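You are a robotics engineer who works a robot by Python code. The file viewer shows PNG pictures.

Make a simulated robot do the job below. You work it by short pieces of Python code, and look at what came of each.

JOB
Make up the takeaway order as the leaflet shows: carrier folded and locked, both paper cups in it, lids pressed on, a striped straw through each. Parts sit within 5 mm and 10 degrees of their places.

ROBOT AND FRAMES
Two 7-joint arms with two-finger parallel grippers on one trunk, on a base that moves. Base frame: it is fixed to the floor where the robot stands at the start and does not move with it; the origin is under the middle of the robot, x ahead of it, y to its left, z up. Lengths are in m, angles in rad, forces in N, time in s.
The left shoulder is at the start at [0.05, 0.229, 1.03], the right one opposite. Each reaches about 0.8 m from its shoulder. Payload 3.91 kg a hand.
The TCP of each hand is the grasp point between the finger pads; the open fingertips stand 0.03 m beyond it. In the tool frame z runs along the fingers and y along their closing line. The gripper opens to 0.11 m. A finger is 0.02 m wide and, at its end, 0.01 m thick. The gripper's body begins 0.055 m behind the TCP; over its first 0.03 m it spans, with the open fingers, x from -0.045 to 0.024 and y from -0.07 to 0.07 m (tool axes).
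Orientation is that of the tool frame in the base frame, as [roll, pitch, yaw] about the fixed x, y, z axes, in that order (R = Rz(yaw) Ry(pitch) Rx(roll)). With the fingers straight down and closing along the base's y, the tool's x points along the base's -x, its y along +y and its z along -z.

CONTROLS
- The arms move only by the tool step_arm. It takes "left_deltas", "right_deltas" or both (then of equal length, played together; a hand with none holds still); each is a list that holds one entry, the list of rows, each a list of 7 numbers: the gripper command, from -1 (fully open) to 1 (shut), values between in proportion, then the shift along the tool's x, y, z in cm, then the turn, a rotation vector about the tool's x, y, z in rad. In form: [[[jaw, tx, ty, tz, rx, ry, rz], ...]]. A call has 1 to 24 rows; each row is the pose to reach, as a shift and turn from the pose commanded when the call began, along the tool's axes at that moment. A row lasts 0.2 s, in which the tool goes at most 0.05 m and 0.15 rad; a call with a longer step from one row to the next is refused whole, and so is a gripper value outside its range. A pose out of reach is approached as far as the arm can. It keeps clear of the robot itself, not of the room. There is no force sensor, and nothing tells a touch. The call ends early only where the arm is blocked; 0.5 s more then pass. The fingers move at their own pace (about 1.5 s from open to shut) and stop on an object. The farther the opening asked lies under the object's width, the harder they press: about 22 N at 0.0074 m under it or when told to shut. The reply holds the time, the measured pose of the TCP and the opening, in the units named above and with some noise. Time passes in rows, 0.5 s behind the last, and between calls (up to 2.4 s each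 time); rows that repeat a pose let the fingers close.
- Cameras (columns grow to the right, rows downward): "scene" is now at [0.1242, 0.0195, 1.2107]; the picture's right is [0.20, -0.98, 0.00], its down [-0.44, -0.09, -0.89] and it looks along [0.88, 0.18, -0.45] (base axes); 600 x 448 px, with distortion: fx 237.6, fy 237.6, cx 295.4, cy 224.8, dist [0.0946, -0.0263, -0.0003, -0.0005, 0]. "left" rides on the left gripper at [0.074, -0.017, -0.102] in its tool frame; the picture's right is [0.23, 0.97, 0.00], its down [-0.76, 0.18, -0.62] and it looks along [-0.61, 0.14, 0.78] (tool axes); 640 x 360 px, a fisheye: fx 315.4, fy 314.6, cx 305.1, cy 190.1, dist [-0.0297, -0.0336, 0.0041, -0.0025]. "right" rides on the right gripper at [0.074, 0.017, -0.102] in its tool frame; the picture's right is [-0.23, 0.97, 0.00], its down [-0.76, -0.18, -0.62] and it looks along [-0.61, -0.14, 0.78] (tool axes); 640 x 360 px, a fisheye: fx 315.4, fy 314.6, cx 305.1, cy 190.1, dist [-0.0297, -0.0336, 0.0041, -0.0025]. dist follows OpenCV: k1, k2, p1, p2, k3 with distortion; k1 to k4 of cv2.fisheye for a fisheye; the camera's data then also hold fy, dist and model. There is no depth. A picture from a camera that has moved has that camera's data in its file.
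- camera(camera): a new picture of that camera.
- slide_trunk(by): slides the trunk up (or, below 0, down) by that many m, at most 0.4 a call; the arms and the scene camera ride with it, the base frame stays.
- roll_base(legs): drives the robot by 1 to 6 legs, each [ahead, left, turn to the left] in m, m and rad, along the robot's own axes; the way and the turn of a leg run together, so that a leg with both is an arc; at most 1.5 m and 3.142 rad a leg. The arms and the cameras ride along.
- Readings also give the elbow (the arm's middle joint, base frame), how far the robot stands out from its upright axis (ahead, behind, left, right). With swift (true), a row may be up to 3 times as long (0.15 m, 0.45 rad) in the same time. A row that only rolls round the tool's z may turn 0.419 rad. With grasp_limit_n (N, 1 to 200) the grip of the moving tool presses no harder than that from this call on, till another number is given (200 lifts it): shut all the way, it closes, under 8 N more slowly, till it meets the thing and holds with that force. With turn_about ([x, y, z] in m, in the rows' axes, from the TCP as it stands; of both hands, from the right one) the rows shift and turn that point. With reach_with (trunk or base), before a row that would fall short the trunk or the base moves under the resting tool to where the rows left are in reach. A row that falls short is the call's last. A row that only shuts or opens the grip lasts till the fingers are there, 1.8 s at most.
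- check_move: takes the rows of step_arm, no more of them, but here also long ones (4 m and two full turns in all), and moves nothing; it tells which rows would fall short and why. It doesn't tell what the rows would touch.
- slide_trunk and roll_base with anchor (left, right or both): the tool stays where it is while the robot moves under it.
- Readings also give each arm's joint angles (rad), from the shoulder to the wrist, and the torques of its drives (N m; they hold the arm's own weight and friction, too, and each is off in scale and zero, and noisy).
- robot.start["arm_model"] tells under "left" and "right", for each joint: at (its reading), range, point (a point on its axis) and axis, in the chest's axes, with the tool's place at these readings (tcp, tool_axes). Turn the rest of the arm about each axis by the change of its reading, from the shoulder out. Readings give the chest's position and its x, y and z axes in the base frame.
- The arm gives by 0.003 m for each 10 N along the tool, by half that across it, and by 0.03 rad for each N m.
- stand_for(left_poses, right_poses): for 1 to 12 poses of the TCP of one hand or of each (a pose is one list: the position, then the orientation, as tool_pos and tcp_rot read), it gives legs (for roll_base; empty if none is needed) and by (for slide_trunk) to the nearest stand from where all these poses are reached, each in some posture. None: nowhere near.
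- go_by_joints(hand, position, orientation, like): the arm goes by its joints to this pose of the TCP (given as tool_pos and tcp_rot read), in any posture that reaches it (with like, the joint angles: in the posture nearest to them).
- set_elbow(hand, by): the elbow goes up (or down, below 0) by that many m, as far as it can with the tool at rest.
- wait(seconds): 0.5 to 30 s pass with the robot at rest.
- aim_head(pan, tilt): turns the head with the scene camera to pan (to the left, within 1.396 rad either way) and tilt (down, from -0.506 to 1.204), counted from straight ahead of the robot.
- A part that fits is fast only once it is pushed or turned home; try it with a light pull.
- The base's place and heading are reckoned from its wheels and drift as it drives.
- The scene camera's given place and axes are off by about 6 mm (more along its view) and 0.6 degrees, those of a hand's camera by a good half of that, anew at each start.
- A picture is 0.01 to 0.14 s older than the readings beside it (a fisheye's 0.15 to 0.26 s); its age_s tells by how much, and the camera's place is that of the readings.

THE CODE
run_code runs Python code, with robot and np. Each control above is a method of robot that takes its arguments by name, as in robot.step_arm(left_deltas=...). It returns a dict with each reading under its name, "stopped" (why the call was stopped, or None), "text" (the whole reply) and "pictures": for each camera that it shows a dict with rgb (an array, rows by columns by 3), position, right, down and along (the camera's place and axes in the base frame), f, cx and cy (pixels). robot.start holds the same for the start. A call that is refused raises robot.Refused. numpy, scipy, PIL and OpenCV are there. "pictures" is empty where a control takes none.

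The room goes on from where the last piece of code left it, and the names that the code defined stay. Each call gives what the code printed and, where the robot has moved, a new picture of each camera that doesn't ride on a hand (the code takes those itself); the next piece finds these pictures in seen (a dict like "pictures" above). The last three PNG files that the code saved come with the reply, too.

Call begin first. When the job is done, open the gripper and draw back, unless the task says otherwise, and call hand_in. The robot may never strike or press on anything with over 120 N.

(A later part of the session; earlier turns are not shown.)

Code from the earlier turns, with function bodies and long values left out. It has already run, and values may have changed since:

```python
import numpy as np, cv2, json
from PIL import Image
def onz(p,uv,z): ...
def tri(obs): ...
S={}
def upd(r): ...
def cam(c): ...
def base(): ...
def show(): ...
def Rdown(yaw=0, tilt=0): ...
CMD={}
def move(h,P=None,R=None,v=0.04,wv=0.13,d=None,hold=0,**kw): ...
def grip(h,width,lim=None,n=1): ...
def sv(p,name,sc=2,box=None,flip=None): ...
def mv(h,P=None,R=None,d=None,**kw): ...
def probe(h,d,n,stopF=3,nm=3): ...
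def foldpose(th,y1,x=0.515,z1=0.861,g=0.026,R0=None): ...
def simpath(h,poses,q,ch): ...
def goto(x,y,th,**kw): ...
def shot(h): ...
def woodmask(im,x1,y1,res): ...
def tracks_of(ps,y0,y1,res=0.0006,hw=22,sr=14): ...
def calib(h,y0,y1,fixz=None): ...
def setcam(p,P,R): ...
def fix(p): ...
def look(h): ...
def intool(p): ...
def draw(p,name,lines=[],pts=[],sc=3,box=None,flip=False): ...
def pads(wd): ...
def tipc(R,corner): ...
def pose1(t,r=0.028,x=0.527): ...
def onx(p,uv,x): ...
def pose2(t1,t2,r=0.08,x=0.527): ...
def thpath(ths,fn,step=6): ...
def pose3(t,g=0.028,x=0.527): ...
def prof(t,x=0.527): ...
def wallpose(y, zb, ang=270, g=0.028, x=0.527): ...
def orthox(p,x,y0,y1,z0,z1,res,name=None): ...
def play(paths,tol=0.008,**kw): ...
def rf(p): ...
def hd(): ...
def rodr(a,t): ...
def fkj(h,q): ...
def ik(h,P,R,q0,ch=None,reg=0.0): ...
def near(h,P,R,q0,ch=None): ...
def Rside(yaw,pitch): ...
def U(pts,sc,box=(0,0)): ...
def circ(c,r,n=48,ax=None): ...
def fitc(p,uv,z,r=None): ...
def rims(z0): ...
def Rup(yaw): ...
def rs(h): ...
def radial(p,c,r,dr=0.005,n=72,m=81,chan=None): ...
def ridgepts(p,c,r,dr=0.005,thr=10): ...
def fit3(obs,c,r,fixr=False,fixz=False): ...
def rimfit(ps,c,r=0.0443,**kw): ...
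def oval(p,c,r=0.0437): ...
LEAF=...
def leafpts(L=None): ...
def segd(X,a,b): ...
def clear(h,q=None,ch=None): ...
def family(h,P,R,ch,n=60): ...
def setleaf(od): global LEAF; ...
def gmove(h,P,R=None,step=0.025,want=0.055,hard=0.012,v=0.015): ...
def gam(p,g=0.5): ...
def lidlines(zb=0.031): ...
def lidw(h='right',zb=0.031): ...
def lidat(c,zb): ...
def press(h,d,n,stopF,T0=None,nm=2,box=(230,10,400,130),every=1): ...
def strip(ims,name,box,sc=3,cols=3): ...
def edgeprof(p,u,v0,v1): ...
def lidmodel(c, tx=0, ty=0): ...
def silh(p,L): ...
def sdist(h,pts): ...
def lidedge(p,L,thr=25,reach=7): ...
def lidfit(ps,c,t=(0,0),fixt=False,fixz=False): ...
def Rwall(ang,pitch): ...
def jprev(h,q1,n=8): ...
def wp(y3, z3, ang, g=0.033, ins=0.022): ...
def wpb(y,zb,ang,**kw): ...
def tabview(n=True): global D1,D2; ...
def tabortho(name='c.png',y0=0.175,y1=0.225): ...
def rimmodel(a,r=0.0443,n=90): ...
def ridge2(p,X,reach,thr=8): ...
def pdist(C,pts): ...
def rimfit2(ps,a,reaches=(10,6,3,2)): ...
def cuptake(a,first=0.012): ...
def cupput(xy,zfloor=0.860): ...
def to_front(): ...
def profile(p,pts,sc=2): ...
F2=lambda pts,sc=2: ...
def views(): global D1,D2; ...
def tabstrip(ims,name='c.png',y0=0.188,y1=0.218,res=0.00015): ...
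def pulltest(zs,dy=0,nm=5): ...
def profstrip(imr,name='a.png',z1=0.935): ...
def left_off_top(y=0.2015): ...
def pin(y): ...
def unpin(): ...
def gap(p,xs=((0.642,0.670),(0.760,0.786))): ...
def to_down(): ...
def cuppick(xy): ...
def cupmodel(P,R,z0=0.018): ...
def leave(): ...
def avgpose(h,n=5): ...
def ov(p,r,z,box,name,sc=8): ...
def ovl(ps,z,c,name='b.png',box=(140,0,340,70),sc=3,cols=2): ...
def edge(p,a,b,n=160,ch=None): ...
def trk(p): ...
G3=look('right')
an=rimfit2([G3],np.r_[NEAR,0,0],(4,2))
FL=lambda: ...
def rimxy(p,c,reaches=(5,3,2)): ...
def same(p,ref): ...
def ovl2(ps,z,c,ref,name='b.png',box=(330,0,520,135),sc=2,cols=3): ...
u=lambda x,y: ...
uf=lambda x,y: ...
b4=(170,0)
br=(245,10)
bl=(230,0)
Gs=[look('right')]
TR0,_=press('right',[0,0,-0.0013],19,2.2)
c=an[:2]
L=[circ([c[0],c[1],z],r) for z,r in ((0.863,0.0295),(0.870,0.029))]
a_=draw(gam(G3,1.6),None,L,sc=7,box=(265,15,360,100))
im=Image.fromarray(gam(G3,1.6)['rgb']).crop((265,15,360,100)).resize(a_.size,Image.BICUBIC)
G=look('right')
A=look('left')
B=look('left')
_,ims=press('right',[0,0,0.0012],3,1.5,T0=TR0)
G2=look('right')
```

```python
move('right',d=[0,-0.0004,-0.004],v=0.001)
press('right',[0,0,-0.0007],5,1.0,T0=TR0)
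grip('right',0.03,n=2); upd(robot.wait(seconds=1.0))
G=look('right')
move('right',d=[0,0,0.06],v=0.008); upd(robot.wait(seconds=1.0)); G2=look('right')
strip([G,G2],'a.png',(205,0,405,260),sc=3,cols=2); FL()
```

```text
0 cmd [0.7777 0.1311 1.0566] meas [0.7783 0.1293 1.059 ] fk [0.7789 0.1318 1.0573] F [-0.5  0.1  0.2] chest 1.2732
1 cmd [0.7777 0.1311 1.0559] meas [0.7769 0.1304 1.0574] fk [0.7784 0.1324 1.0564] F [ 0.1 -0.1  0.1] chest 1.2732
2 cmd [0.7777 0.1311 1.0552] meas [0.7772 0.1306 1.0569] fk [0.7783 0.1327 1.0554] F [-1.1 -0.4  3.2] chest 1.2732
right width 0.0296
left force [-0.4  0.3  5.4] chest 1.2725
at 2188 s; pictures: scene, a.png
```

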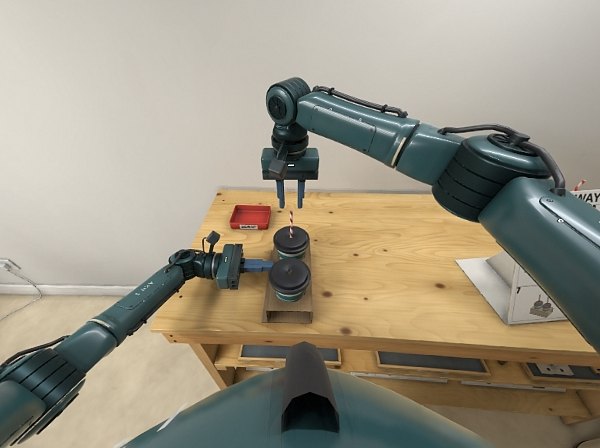

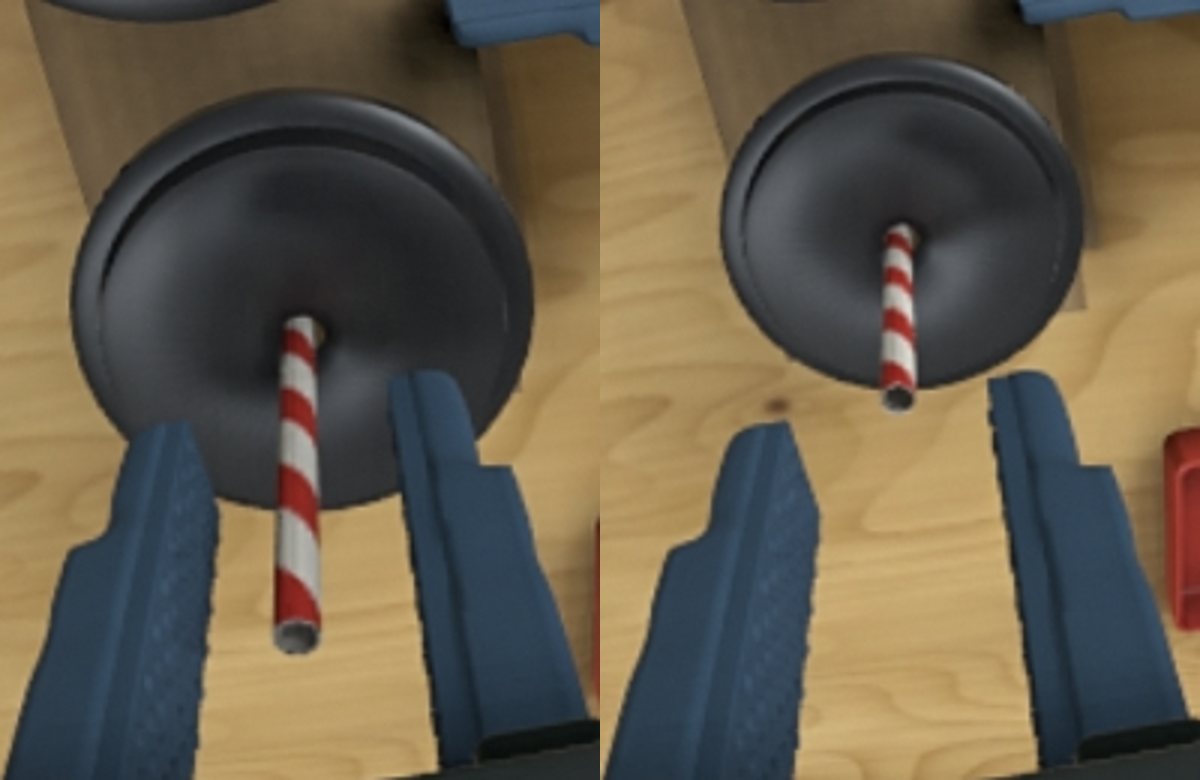

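```python
move('right',d=[0,0,0.035],v=0.01)
move('left',d=[0,0,0.006],v=0.0007); move('left',d=[0,0,0.008],v=0.002)
mv('left',[0.7215,0.29,0.965],Rside(-88,5),v=0.012); upd(robot.wait(seconds=1.0))
La=look('left'); sv(La,'b.png',2)
ps=cam('scene'); sv(ps,'c.png',6,box=(220,190,350,335))
grip('left',0.11)
leave()
goto(0.285,-0.465,1.03)
upd(robot.aim_head(pan=-1.1,tilt=0.75))
show(); print(clear('right'))
S1=rs('right'); sv(S1,'a.png',2)
```

```text
left width 0.1099
base [0.2273 0.1146 1.028 ]
left [0.1984 0.643  1.1098] z [ 0.7717  0.6103 -0.1788] y [ 0.6207 -0.784   0.003 ] w 0.1099 elb [-0.2153  0.4087  1.2124] q [-0.73  1.31  0.27  2.31 -0.52 -0.3  -1.46]
right [0.8789 0.0817 1.2096] z [ 0.1289 -0.0351 -0.991 ] y [ 0.2585  0.966  -0.0006] w 0.0296 elb [ 0.6958 -0.1467  1.293 ] q [ 1.46  1.74 -1.1   1.74  1.52 -1.89  1.27]
base [0.2272 0.1147 1.028 ] chest [0.2299 0.1189 1.2797] t 2213.9 out [0.484, 0.295, 0.6, 0.614]
base [ 0.2812 -0.458   1.025 ]
left [0.2531 0.0655 1.1091] z [ 0.7711  0.6111 -0.1788] y [ 0.6215 -0.7834  0.0026] w 0.1099 elb [-0.1605 -0.1734  1.2121] q [-0.73  1.31  0.27  2.31 -0.52 -0.3  -1.46]
right [ 0.9337 -0.4989  1.2093] z [ 0.1349 -0.0356 -0.9902] y [0.2593 0.9658 0.0006] w 0.0296 elb [ 0.7505 -0.7277  1.2944] q [ 1.47  1.74 -1.1   1.74  1.51 -1.88  1.26]
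base [ 0.2813 -0.4585  1.025 ] chest [ 0.2834 -0.4612  1.2794] t 2219.3 out [0.484, 0.295, 0.6, 0.614]
0.09804924272934888
at 2220 s; pictures: scene, b.png, c.png, a.png
```

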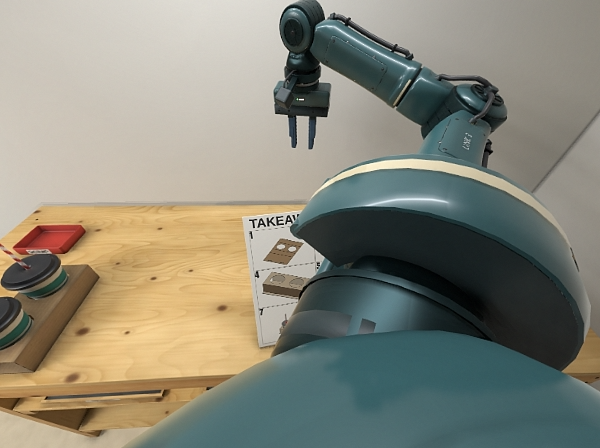

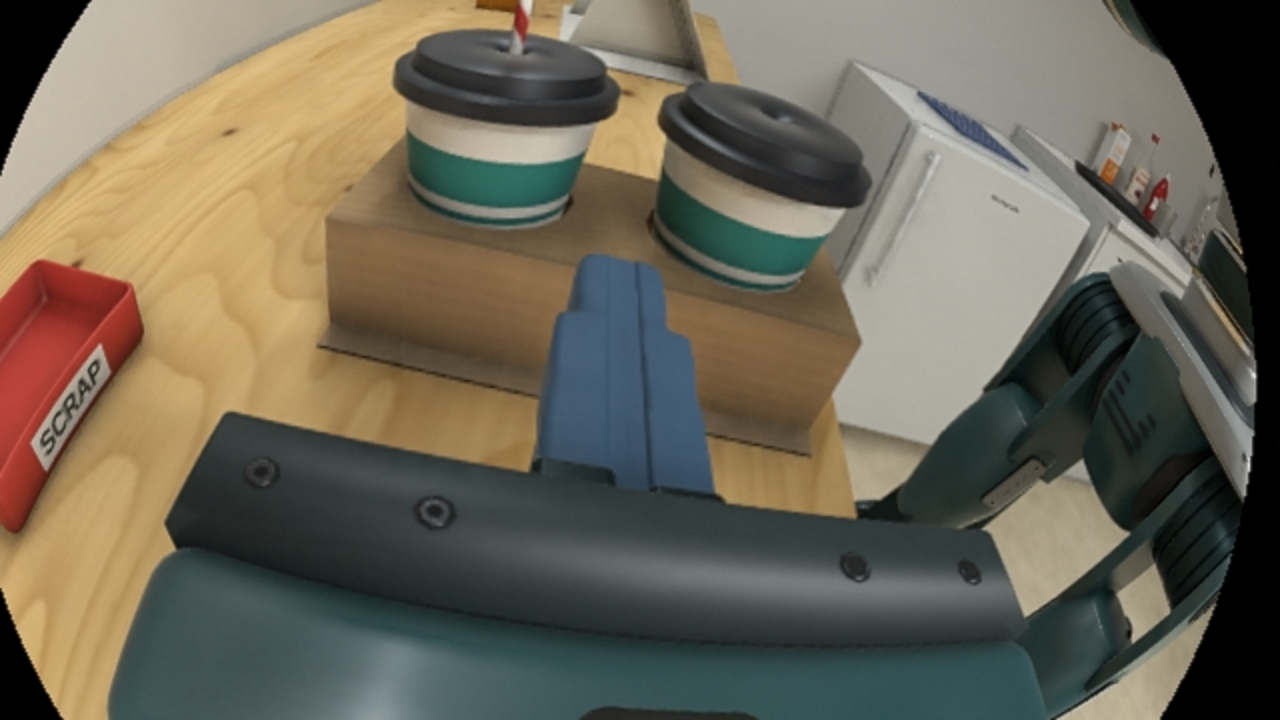

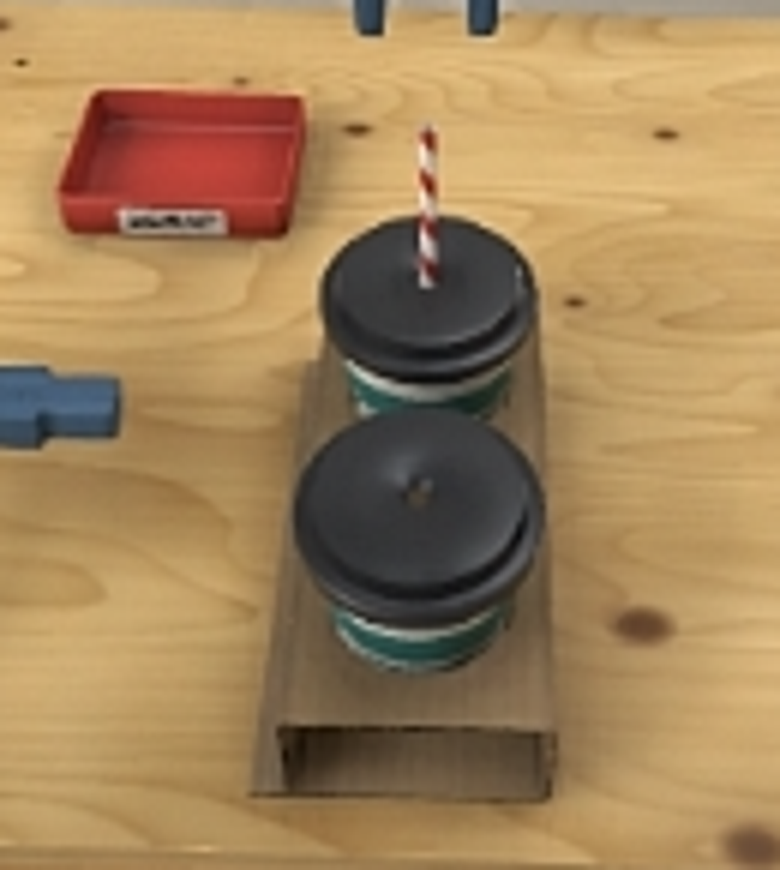

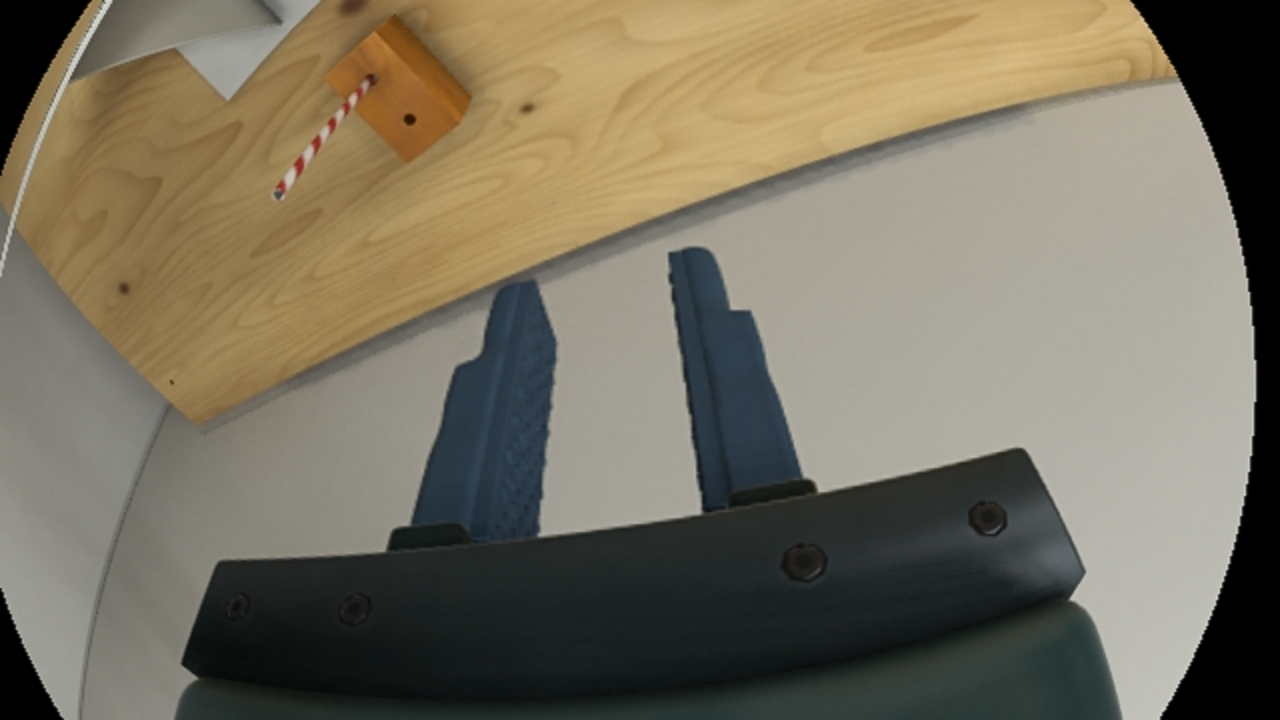

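```python
kn=onz(S1,U([(527,108)],2),0.861)[0]; print(kn); setleaf((kn[0]-0.997-0.005,kn[1]+0.536))
tn=onz(S1,U([(278,195)],2),1.0617)[0]; print(tn,onz(S1,U([(371,79)],2),0.910))
ok=gmove('right',[tn[0]+0.01,tn[1]+0.04,1.19],Rdown(-35,0),step=0.05,v=0.02,want=0.02)
ok=ok and gmove('right',[tn[0],tn[1],1.16],Rdown(-35,0),step=0.05,v=0.02,want=0.02)
ok=ok and gmove('right',[tn[0],tn[1],1.11],Rdown(-35,0),step=0.025,v=0.015,want=0.02); upd(robot.wait(seconds=0.6)); S4=look('right')
draw(S4,'a.png',[[tn,tn-[0,0,0.15]],[LEAF[0],LEAF[1]]],sc=2); sv(S4,'b.png',4,box=(170,0,450,250)); print(S4['P'],S4['position'])
```

```text
[ 0.9817 -0.5803  0.861 ]
[ 0.8917 -0.6416  1.0617] [[ 0.8911 -0.6408  0.91  ]]
[ 0.923 -0.533  1.203] clear 0.094 elbow [ 0.731 -0.753  1.298] chest 1.279 [ 1.46  1.85 -1.13  1.77  1.58 -1.86  1.32]
[ 0.912 -0.567  1.197] clear 0.079 elbow [ 0.706 -0.775  1.312] chest 1.277 [ 1.34  1.97 -1.08  1.78  1.68 -1.8   1.36]
[ 0.902 -0.602  1.19 ] clear 0.063 elbow [ 0.674 -0.793  1.326] chest 1.277 [ 1.29  2.08 -1.11  1.78  1.75 -1.75  1.38]
[ 0.897 -0.622  1.175] clear 0.050 elbow [ 0.661 -0.798  1.323] chest 1.277 [ 1.31  2.14 -1.18  1.8   1.74 -1.7   1.33]
[ 0.892 -0.642  1.16 ] clear 0.039 elbow [ 0.648 -0.808  1.325] chest 1.277 [ 1.32  2.2  -1.25  1.82  1.74 -1.65  1.27]
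[ 0.892 -0.642  1.135] clear 0.034 elbow [ 0.642 -0.81   1.323] chest 1.277 [ 1.32  2.2  -1.33  1.83  1.72 -1.57  1.28]
[ 0.892 -0.642  1.11 ] clear 0.033 elbow [ 0.641 -0.811  1.321] chest 1.277 [ 1.32  2.2  -1.41  1.84  1.7  -1.49  1.28]
[ 0.8918 -0.6407  1.1106] [ 0.8387 -0.5825  1.207 ]
at 2227 s; pictures: scene, a.png, b.png
```

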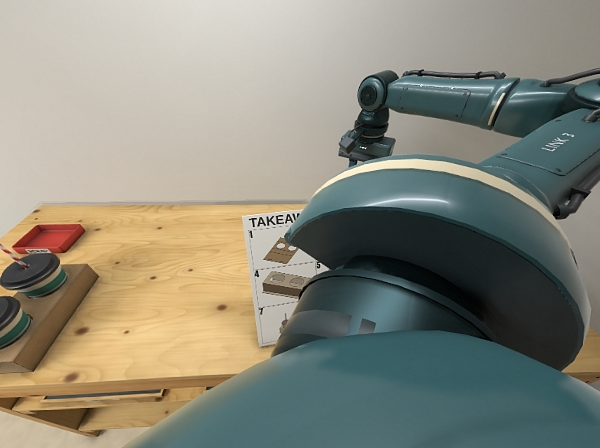

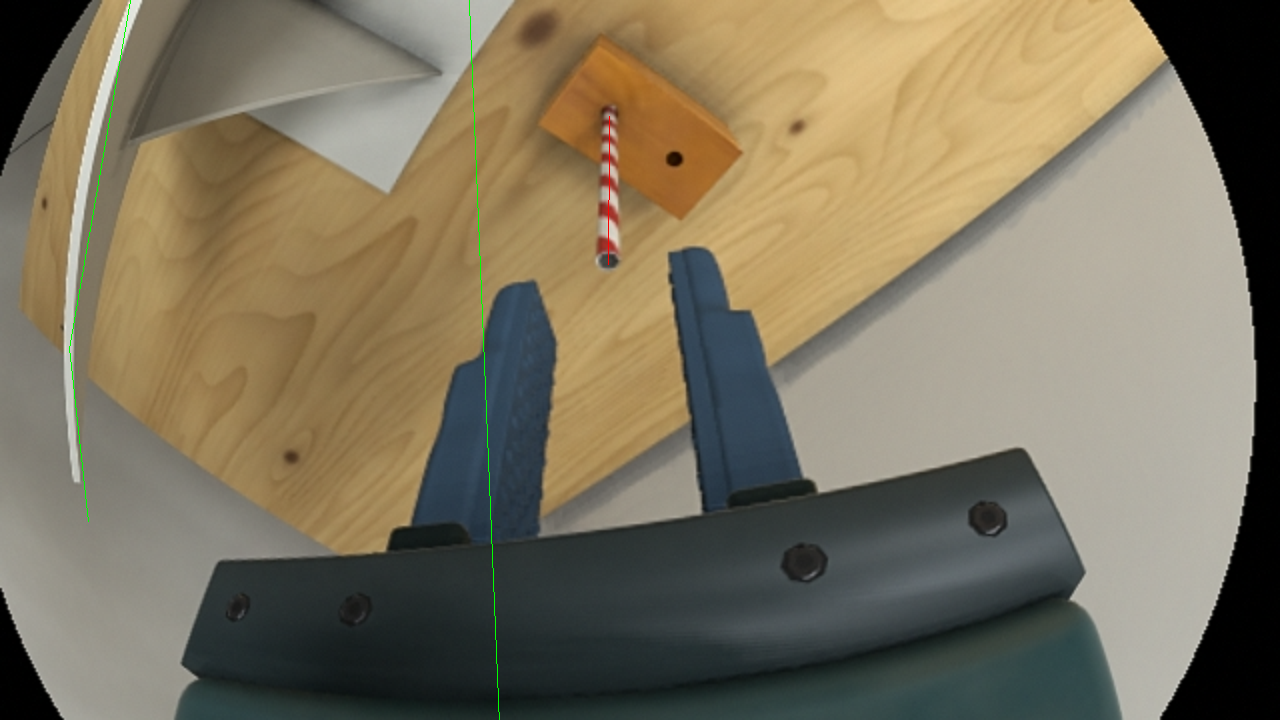

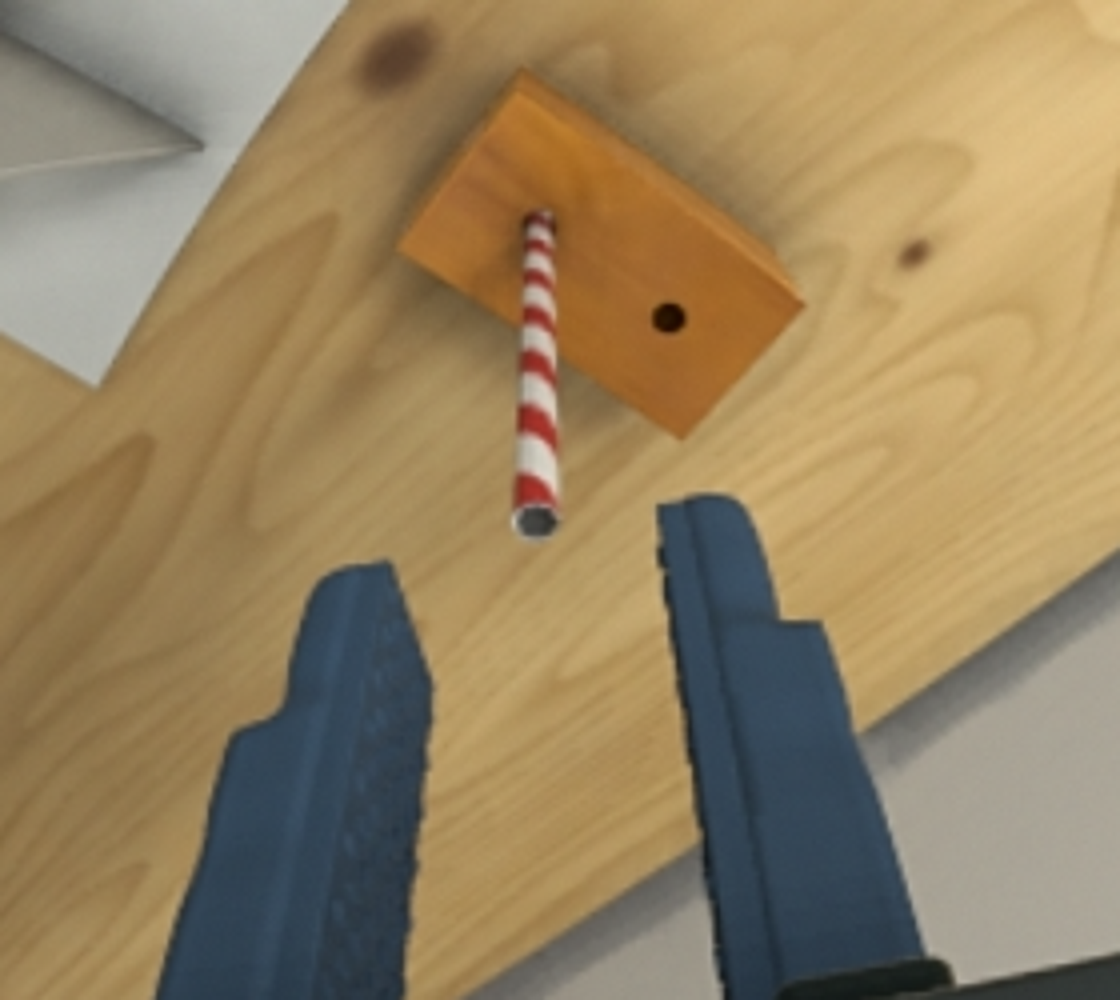

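```python
t=onz(S4,U([(536,522)],4,b4),1.0617)[0]; print(t,t-S4['P'])
grip('right',0.018)
c=CMD['right'][0]+np.r_[(t-S4['P'])[:2],0]
ok=gmove('right',[c[0],c[1],1.052],Rdown(-35,0),step=0.02,v=0.01,want=0.02); upd(robot.wait(seconds=0.6)); S5=look('right')
draw(intool(S5),'a.png',[[[0,0,-0.0095],[0,0,0.142]],circ([0,0,-0.0095],0.003)],sc=4,box=(170,0,450,280)); print(S5['P'],S5['R'][:,2],S['right_gripper_width'])
```

```text
[ 0.8908 -0.641   1.0617] [-0.001  -0.0003 -0.0489]
right width 0.0178
[ 0.891 -0.642  1.091] clear 0.033 elbow [ 0.645 -0.812  1.32 ] chest 1.277 [ 1.32  2.2  -1.47  1.85  1.68 -1.44  1.28]
[ 0.891 -0.642  1.071] clear 0.032 elbow [ 0.646 -0.81   1.314] chest 1.285 [ 1.38  2.18 -1.57  1.85  1.63 -1.39  1.29]
[ 0.891 -0.642  1.052] clear 0.032 elbow [ 0.652 -0.808  1.313] chest 1.284 [ 1.38  2.17 -1.63  1.84  1.62 -1.33  1.29]
[ 0.8911 -0.6421  1.0532] [ 0.0016 -0.0038 -1.    ] 0.0178
at 2232 s; pictures: scene, a.png
```

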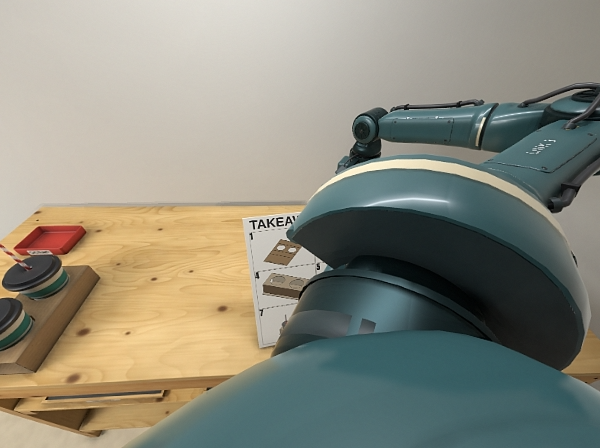

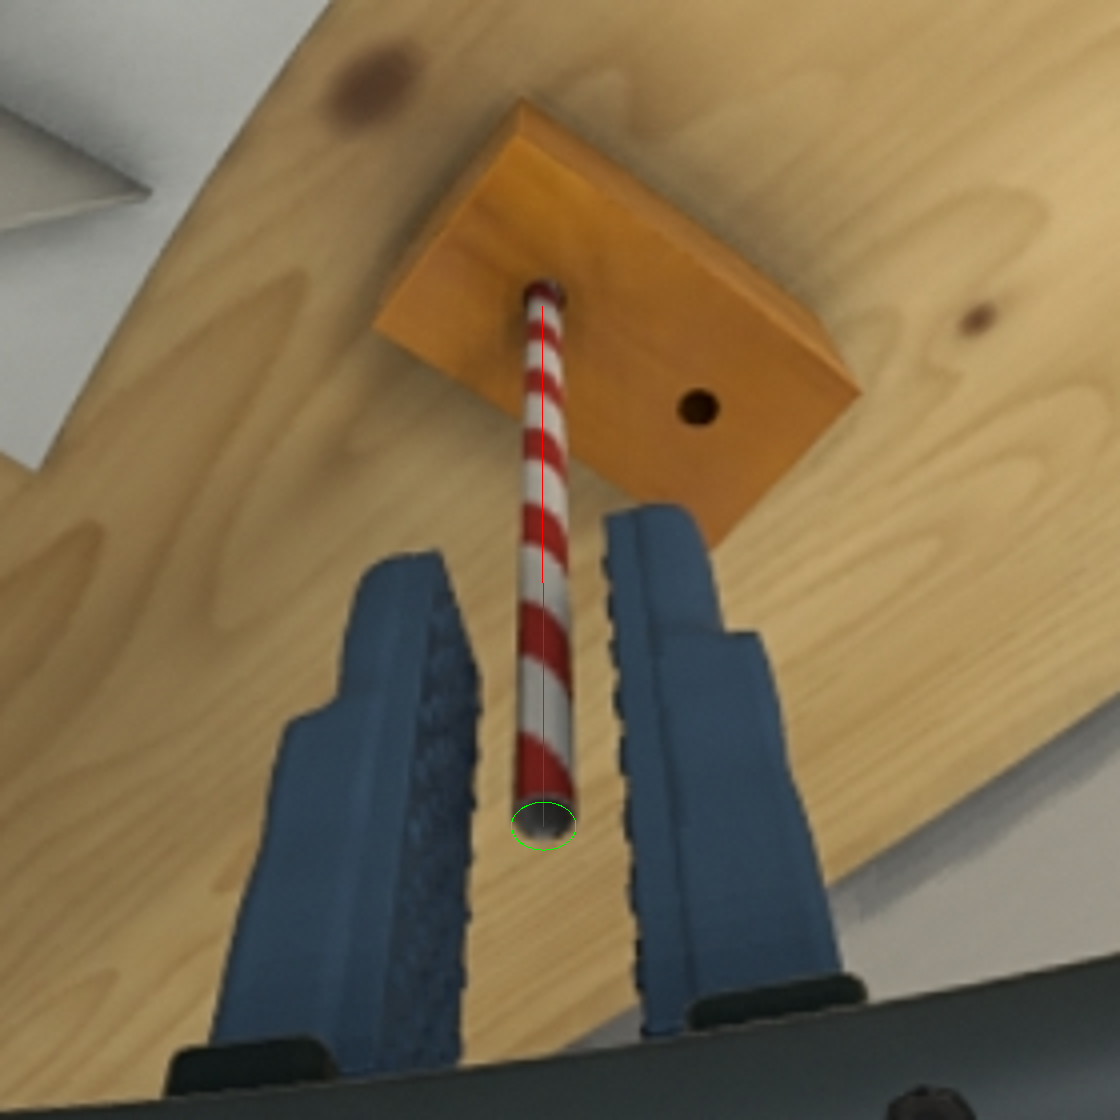

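```python
grip('right',0.004,lim=5,n=2); upd(robot.wait(seconds=1.0)); print(S['right_gripper_width'])
S6=look('right')
move('right',d=[0,0,0.012],v=0.003)
move('right',d=[0,0,0.05],v=0.005); upd(robot.wait(seconds=0.5)); S8=look('right'); print(S['right_gripper_width'])
ok=0.005<S['right_gripper_width']<0.0065
ok=ok and gmove('right',[0.905,-0.635,1.19],Rdown(-35,0),step=0.04,v=0.015,want=0.02)
ok=ok and gmove('right',[0.95,-0.58,1.20],Rdown(-22,0),step=0.04,v=0.015,want=0.02)
ok=ok and gmove('right',[0.95,-0.52,1.20],Rdown(-15,0),step=0.05,v=0.015,want=0.04)
upd(robot.wait(seconds=0.5)); S10=look('right')
strip([S6,S8,S10],'a.png',(190,0,400,260),sc=2,cols=3); show()
```

```text
right width 0.0058
0.0058
0.0058
[ 0.898 -0.638  1.152] clear 0.042 elbow [ 0.648 -0.809  1.325] chest 1.278 [ 1.32  2.18 -1.27  1.8   1.73 -1.62  1.28]
[ 0.905 -0.635  1.19 ] clear 0.061 elbow [ 0.663 -0.801  1.328] chest 1.278 [ 1.29  2.14 -1.14  1.74  1.75 -1.73  1.28]
[ 0.928 -0.607  1.195] clear 0.087 elbow [ 0.691 -0.782  1.325] chest 1.278 [ 1.25  2.03 -1.07  1.66  1.73 -1.77  1.2 ]
[ 0.95 -0.58  1.2 ] clear 0.112 elbow [ 0.718 -0.757  1.318] chest 1.278 [ 1.21  1.91 -1.    1.57  1.69 -1.81  1.12]
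[ 0.95 -0.55  1.2 ] clear 0.116 elbow [ 0.735 -0.742  1.312] chest 1.278 [ 1.2   1.83 -0.95  1.57  1.67 -1.83  1.12]
[ 0.95 -0.52  1.2 ] clear 0.115 elbow [ 0.75  -0.726  1.304] chest 1.278 [ 1.19  1.76 -0.91  1.57  1.64 -1.86  1.13]
left [0.2531 0.0654 1.1091] z [ 0.7718  0.6104 -0.1778] y [ 0.6207 -0.784   0.0028] w 0.1099 elb [-0.158  -0.1694  1.2106] q [-0.74  1.32  0.29  2.31 -0.51 -0.3  -1.46]
right [ 0.9522 -0.5202  1.201 ] z [ 0.0008 -0.0008 -1.    ] y [ 0.2633  0.9647 -0.0006] w 0.0058 elb [ 0.75   -0.7267  1.3035] q [ 1.19  1.76 -0.91  1.57  1.64 -1.86  1.13]
base [ 0.2813 -0.4585  1.025 ] chest [ 0.2842 -0.4604  1.2775] t 2246.8 out [0.484, 0.295, 0.601, 0.648]
at 2247 s; pictures: scene, a.png
```

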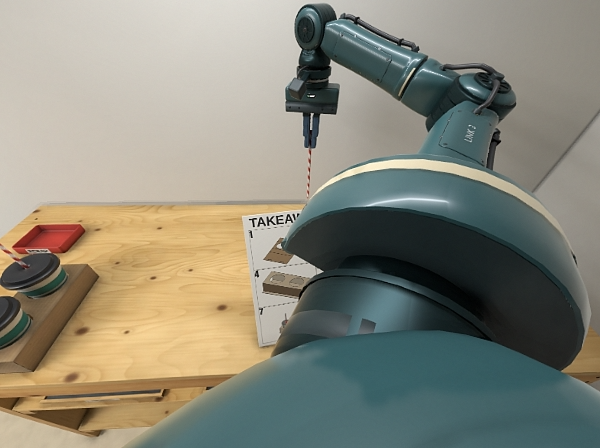

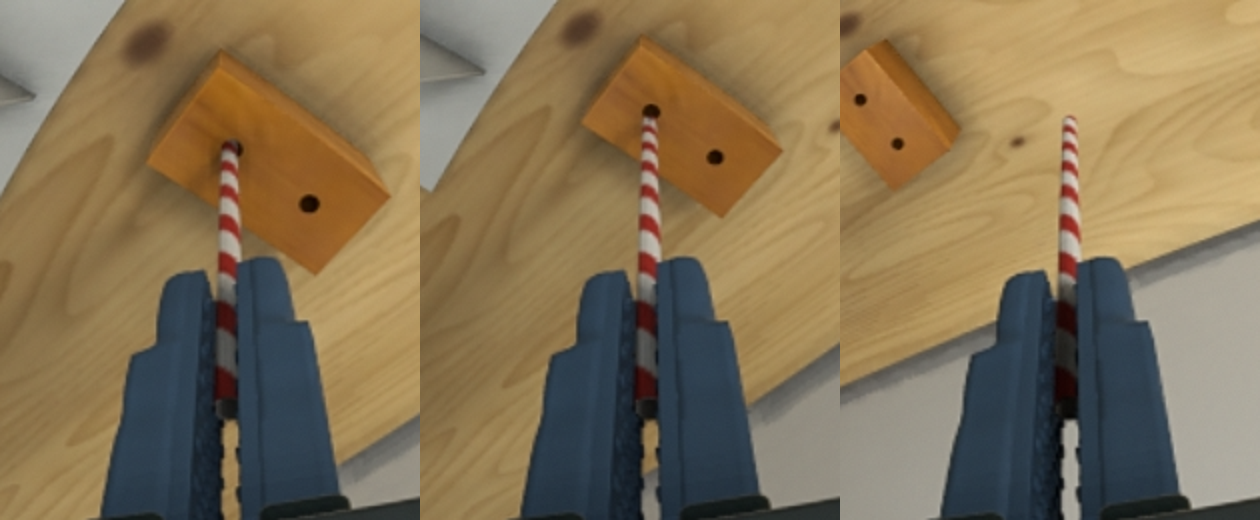

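```python
goto(0.212,0.088,1.02)
rs('right'); show()
ok=mv('right',[0.87,-0.02,1.195],Rdown(-10),v=0.02)
ok=ok and mv('right',[0.80,-0.04,1.13],Rdown(-5),v=0.02); show()
if ok:
    for th in (0.7,0.35,0.0):
        goto(*base()[:2],th,anchor='right'); print(S['stopped'])
    upd(robot.aim_head(pan=0.0,tilt=0.75)); show()
```

```text
base [0.2267 0.0787 1.02  ]
left [0.1943 0.6095 1.1087] z [ 0.7737  0.6081 -0.1778] y [ 0.6183 -0.7859  0.0026] w 0.1099 elb [-0.2201  0.3744  1.2082] q [-0.74  1.32  0.29  2.31 -0.51 -0.3  -1.46]
right [0.889  0.0207 1.2004] z [-0.0018  0.0011 -1.    ] y [0.2652 0.9642 0.0006] w 0.0058 elb [ 0.6897 -0.1826  1.3048] q [ 1.19  1.76 -0.91  1.57  1.64 -1.86  1.13]
base [0.2268 0.0789 1.02  ] chest [0.2237 0.0828 1.2775] t 2251.2 out [0.484, 0.295, 0.601, 0.648]
left [0.1942 0.6094 1.1088] z [ 0.7741  0.6085 -0.1749] y [ 0.6183 -0.7859  0.0026] w 0.1099 elb [-0.2209  0.3776  1.2132] q [-0.74  1.32  0.29  2.31 -0.51 -0.3  -1.46]
right [ 0.7991 -0.0396  1.1306] z [ 0.0044  0.0042 -1.    ] y [0.0883 0.9961 0.0046] w 0.0058 elb [ 0.5943 -0.2583  1.3353] q [ 1.24  2.17 -1.27  2.01  1.74 -1.51  0.98]
base [0.2268 0.0789 1.02  ] chest [0.2235 0.0827 1.2776] t 2253.5 out [0.484, 0.295, 0.601, 0.603]
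base [0.2225 0.0834 0.701 ]
None
base [0.2225 0.0858 0.356 ]
None
base [0.2222 0.0767 0.007 ]
None
left [0.6534 0.3864 1.1082] z [ 0.9266 -0.3318 -0.1768] y [-0.3367 -0.9416  0.0024] w 0.1099 elb [0.2324 0.6146 1.2117] q [-0.74  1.32  0.29  2.31 -0.51 -0.3  -1.46]
right [ 0.8016 -0.0298  1.1295] z [-0.     -0.0006 -1.    ] y [ 0.0803  0.9968 -0.0006] w 0.0058 elb [ 0.5761 -0.2177  1.2544] q [ 1.48  0.3  -1.23  1.09  1.34 -1.8   0.84]
base [0.2222 0.0767 0.007 ] chest [0.2227 0.0832 1.2786] t 2265.2 out [0.627, 0.295, 0.601, 0.375]
at 2265 s; pictures: scene
```

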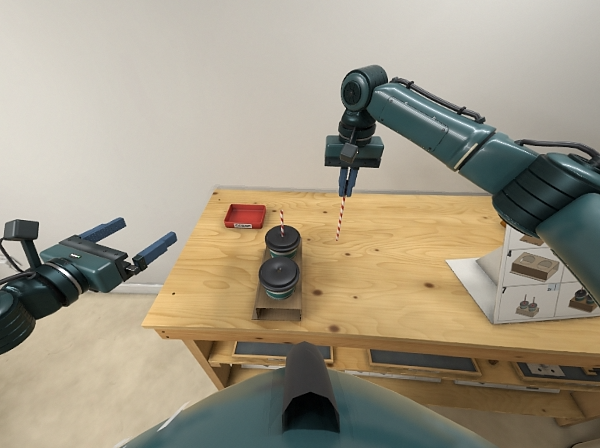

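```python
rs('right'); rs('left')
ok=mv('left',[0.69,0.33,1.02],Rside(-75,10),v=0.025)
ok=mv('right',[0.70,-0.02,1.19],Rdown(0),v=0.02); upd(robot.wait(seconds=0.6))
pl=look('left'); p1=look('right')
bf=lidfit([p1,pl],[0.776,0.121,0.9685],fixt=True,fixz=True)
bn=lidfit([p1,pl],[0.663,0.123,0.9685],fixt=True,fixz=True)
draw(pl,'c.png',lidmodel(bf[:3])+lidmodel(bn[:3]),sc=2)
assert abs(bn[0]-0.663)<0.02 and abs(bn[1]-0.123)<0.02
ok=mv('right',[bn[0],bn[1],1.19],Rdown(0),v=0.015)
ok=mv('left',[bn[0]-0.015,bn[1]+0.17,0.975],Rside(-85,5),v=0.02); upd(robot.wait(seconds=0.8))
pl=look('left'); p1=look('right'); show()
sv(gam(p1),'a.png',8,box=(245,10,365,130)); sv(gam(pl),'b.png',6,box=(230,0,390,110))
```

```text
lid [0.7797 0.1225 0.9685] tilt [-0.0009 -0.0005] res 0.57 [37, 50]
lid [0.6668 0.1261 0.9685] tilt [-0.0005  0.0004] res 0.42 [26, 59]
left [0.6532 0.2974 0.9753] z [ 0.0856 -0.9922 -0.0906] y [-0.9963 -0.0862  0.0023] w 0.1099 elb [0.351  0.5294 1.0694] q [ 0.28  0.81 -0.51  1.39 -0.74  1.26 -1.76]
right [0.6674 0.1246 1.1904] z [ 0.002   0.0006 -1.    ] y [0.0004 1.     0.0006] w 0.0058 elb [ 0.582  -0.1552  1.3184] q [ 1.7   0.11 -1.41  1.43  1.67 -1.76  1.35]
base [0.2222 0.0767 0.007 ] chest [0.2225 0.0832 1.2778] t 2277.0 out [0.501, 0.295, 0.516, 0.303]
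at 2277 s; pictures: scene, c.png, a.png, b.png
```

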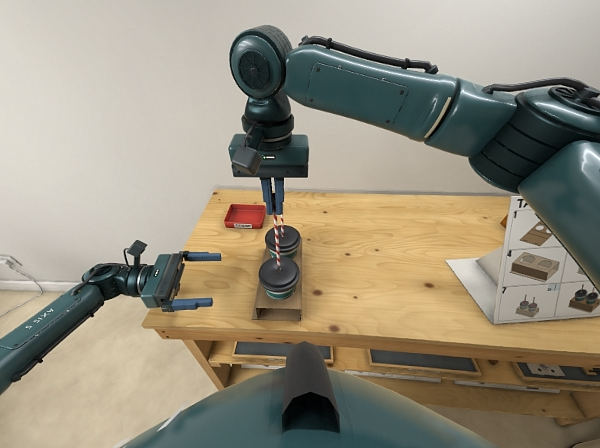

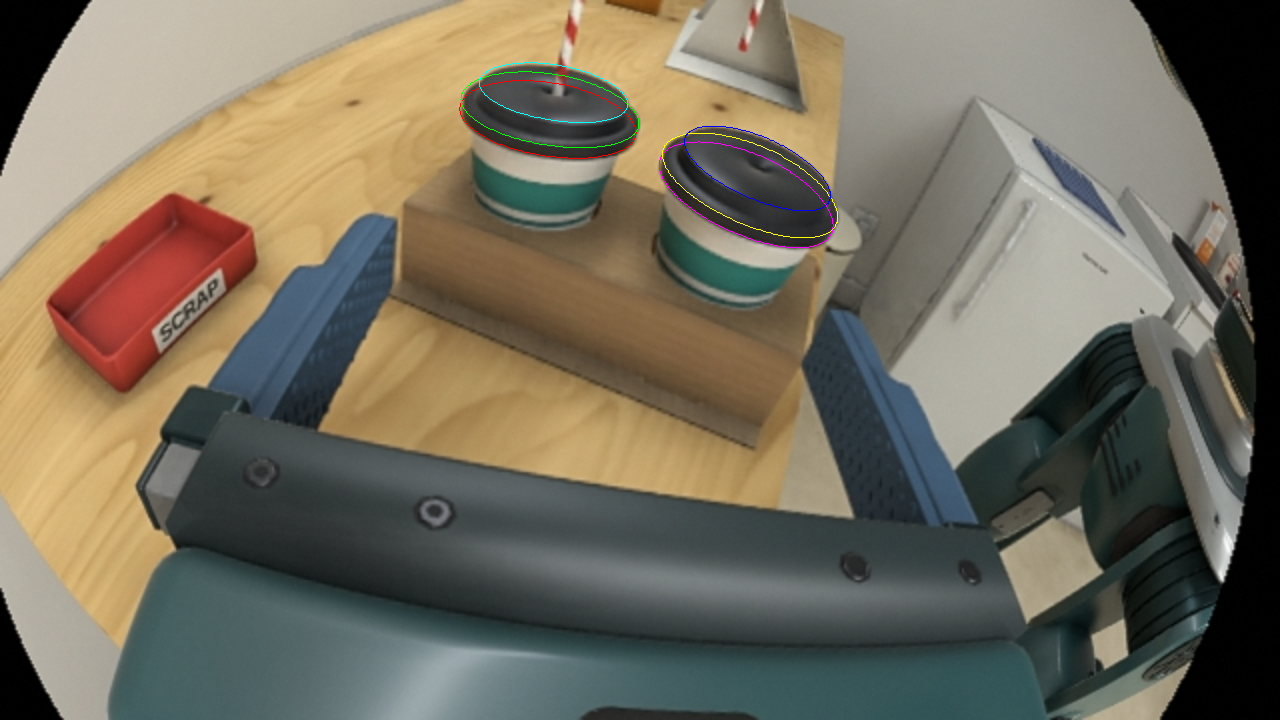

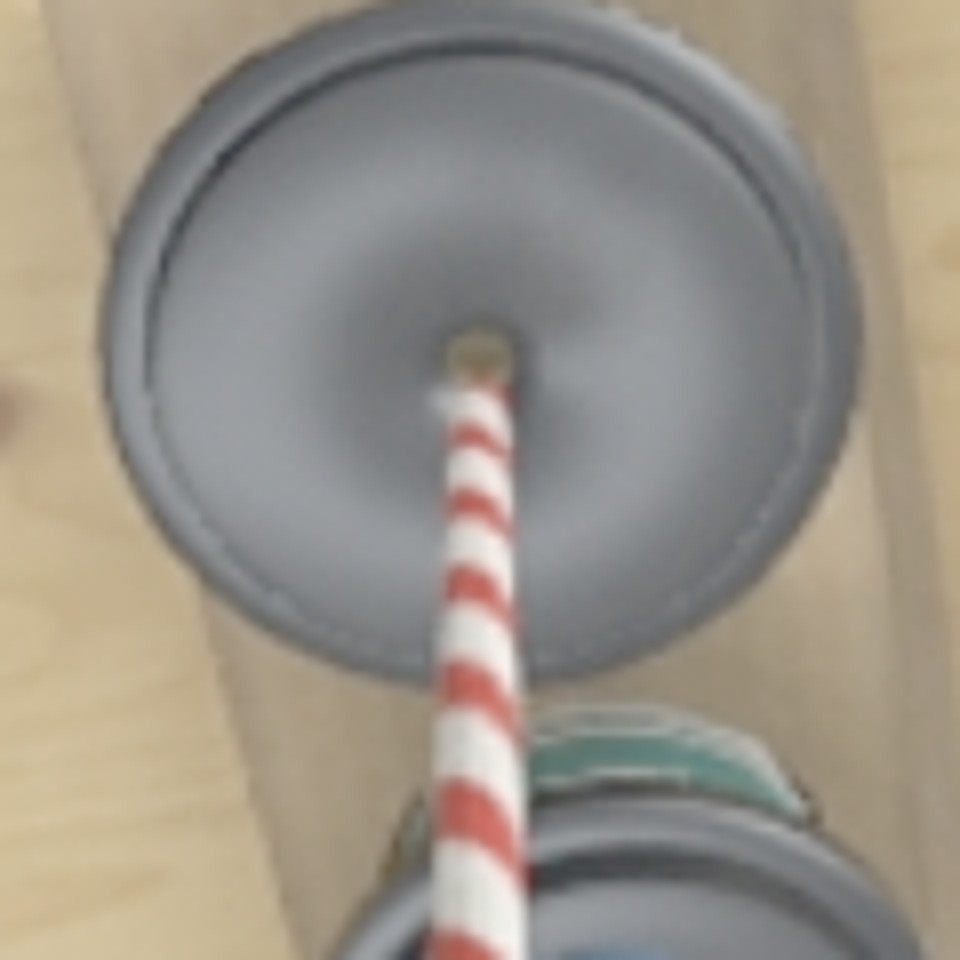

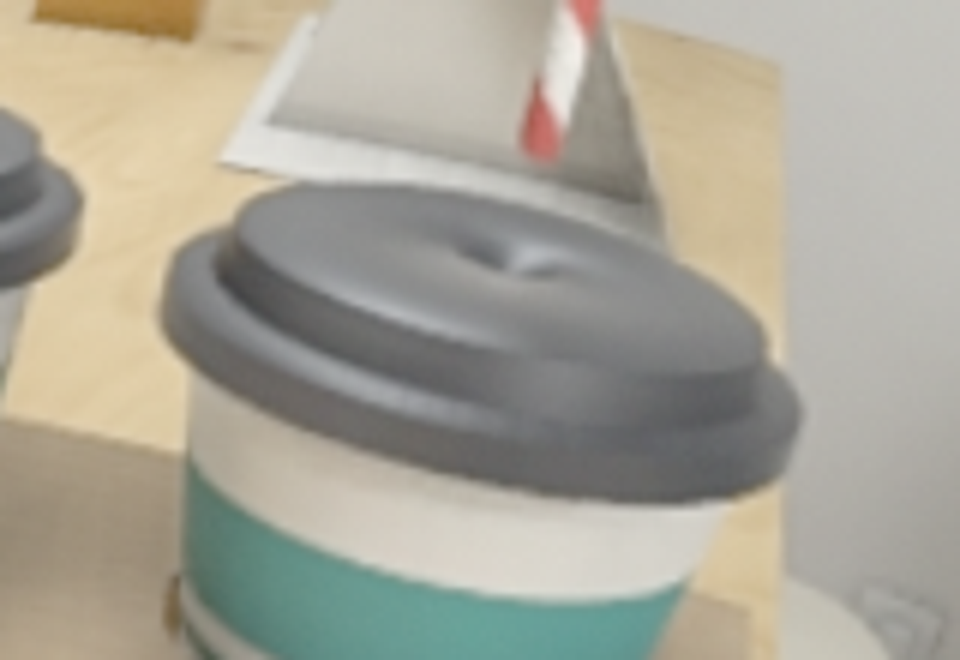

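```python
H=tri([(p1,U([(479,360)],8,br)[0]),(pl,U([(507,262)],6,bl)[0])])
T=tri([(p1,U([(481,408)],8,br)[0]),(pl,U([(539,157)],6,bl)[0])])
print(H,T,T[0]-H[0],'tip in tool',p1['R'].T@(T[0]-p1['P']))
d=H[0]-T[0]
move('right',d=[d[0],d[1],d[2]+0.005],v=0.004); upd(robot.wait(seconds=0.8))
pl=look('left'); p1=look('right')
sv(gam(p1),'a.png',16,box=(280,35,330,85)); sv(gam(pl),'b.png',16,box=(290,12,345,62))
```

```text
(array([0.6665, 0.1254, 0.9831]), [0.0001, 0.0001]) (array([0.6671, 0.1253, 1.0004]), [0.0008, 0.0008]) [ 0.0006 -0.0001  0.0173] tip in tool [ 0.001  -0.0003  0.1901]
at 2280 s; pictures: scene, a.png, b.png
```

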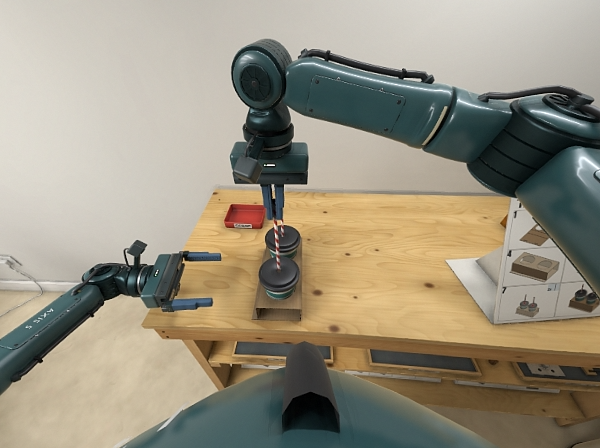

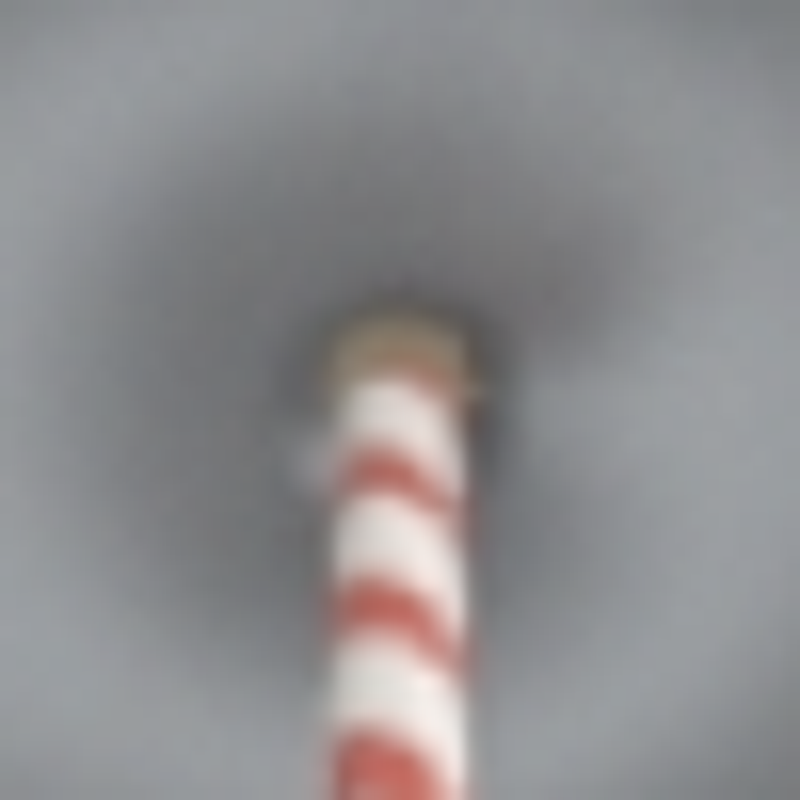

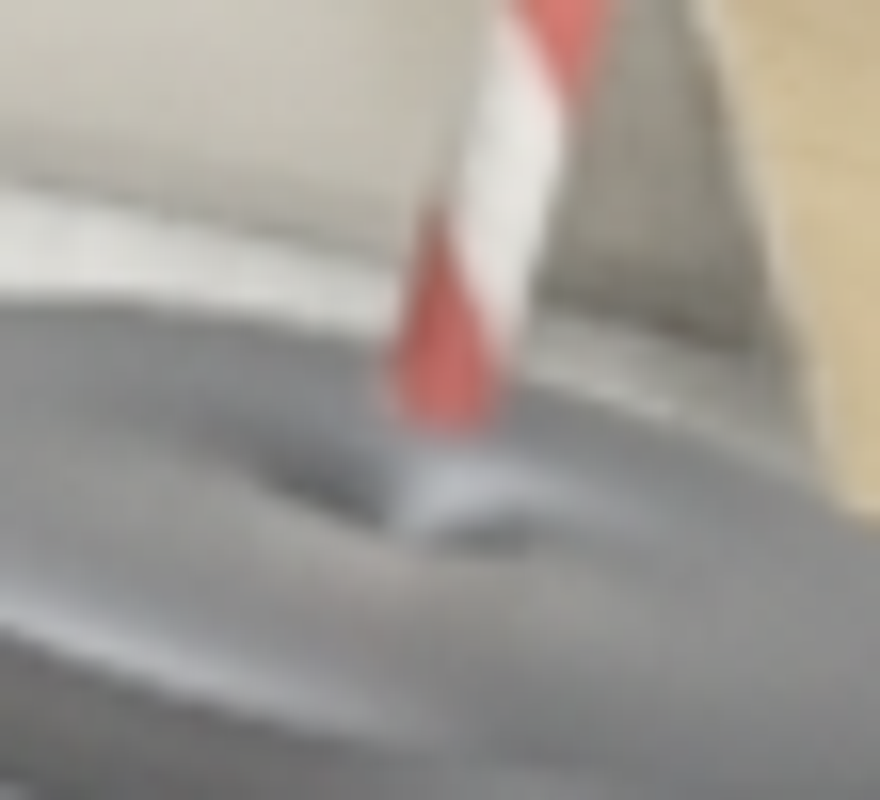

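```python
TR0,ims=press('right',[0,0,-0.002],7,1.8)
p2=look('right')
strip([gam(p) for p in ims],'c.png',(290,2,345,62),sc=5,cols=4)
strip([p1,p2],'b.png',(255,10,355,230),sc=3,cols=2)
grip('left',0.0,lim=20)
xm=(bf[0]+bn[0])/2-0.001; ye=(bf[1]+bn[1])/2+0.0515
print(xm,ye)
mv('left',[xm,ye+0.09,0.955],Rside(-89,5),v=0.015)
mv('left',[xm,ye+0.024,0.941],Rside(-89,5),v=0.01); upd(robot.wait(seconds=0.5))
LH=look('left'); draw(LH,'a.png',[[[xm-0.114,ye+0.003,0.918],[xm+0.114,ye-0.003,0.918]]]+lidmodel(bf[:3])[:1],sc=2); show(); print(S['right_gripper_width'])
```

```text
0 cmd [0.6662 0.1262 1.1757] meas [0.6663 0.1259 1.1773] fk [0.6657 0.126  1.1767] F [-0.3  0.2  0. ] chest 1.2778
1 cmd [0.6662 0.1262 1.1737] meas [0.6667 0.1259 1.1746] fk [0.6654 0.1257 1.1743] F [-0.7 -0.3  0.3] chest 1.2778
2 cmd [0.6662 0.1262 1.1717] meas [0.6663 0.1259 1.1719] fk [0.6661 0.1253 1.1721] F [ 0.5  0.7 -0.7] chest 1.2778
3 cmd [0.6662 0.1262 1.1697] meas [0.6659 0.1249 1.1694] fk [0.666  0.1257 1.1706] F [-0.4  0.6 -0.4] chest 1.2778
4 cmd [0.6662 0.1262 1.1677] meas [0.6661 0.1252 1.1684] fk [0.6655 0.1258 1.1683] F [-0.2 -0.   0.1] chest 1.2778
5 cmd [0.6662 0.1262 1.1657] meas [0.6662 0.1248 1.1666] fk [0.6659 0.1255 1.1665] F [ 0.3  0.1 -0.5] chest 1.2778
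6 cmd [0.6662 0.1262 1.1637] meas [0.6662 0.1257 1.1641] fk [0.6661 0.1257 1.1643] F [-0.   0.3 -0.3] chest 1.2778
left width 0.0002
0.7222926275331517 0.1758132076293603
left [0.7222 0.1994 0.9435] z [ 0.0154 -0.9963 -0.0847] y [-0.9999 -0.0153 -0.0023] w 0.0002 elb [0.4365 0.4406 1.049 ] q [ 0.57  0.46 -0.67  0.99 -0.89  1.32 -1.81]
right [0.6664 0.1257 1.164 ] z [ 0.001   0.0016 -1.    ] y [0.0004 1.     0.0016] w 0.0058 elb [ 0.5838 -0.1588  1.3057] q [ 1.66  0.12 -1.44  1.46  1.64 -1.72  1.35]
base [0.2222 0.0767 0.007 ] chest [0.2225 0.0832 1.2778] t 2302.8 out [0.556, 0.295, 0.425, 0.304]
0.0058
at 2303 s; pictures: scene, c.png, b.png, a.png
```

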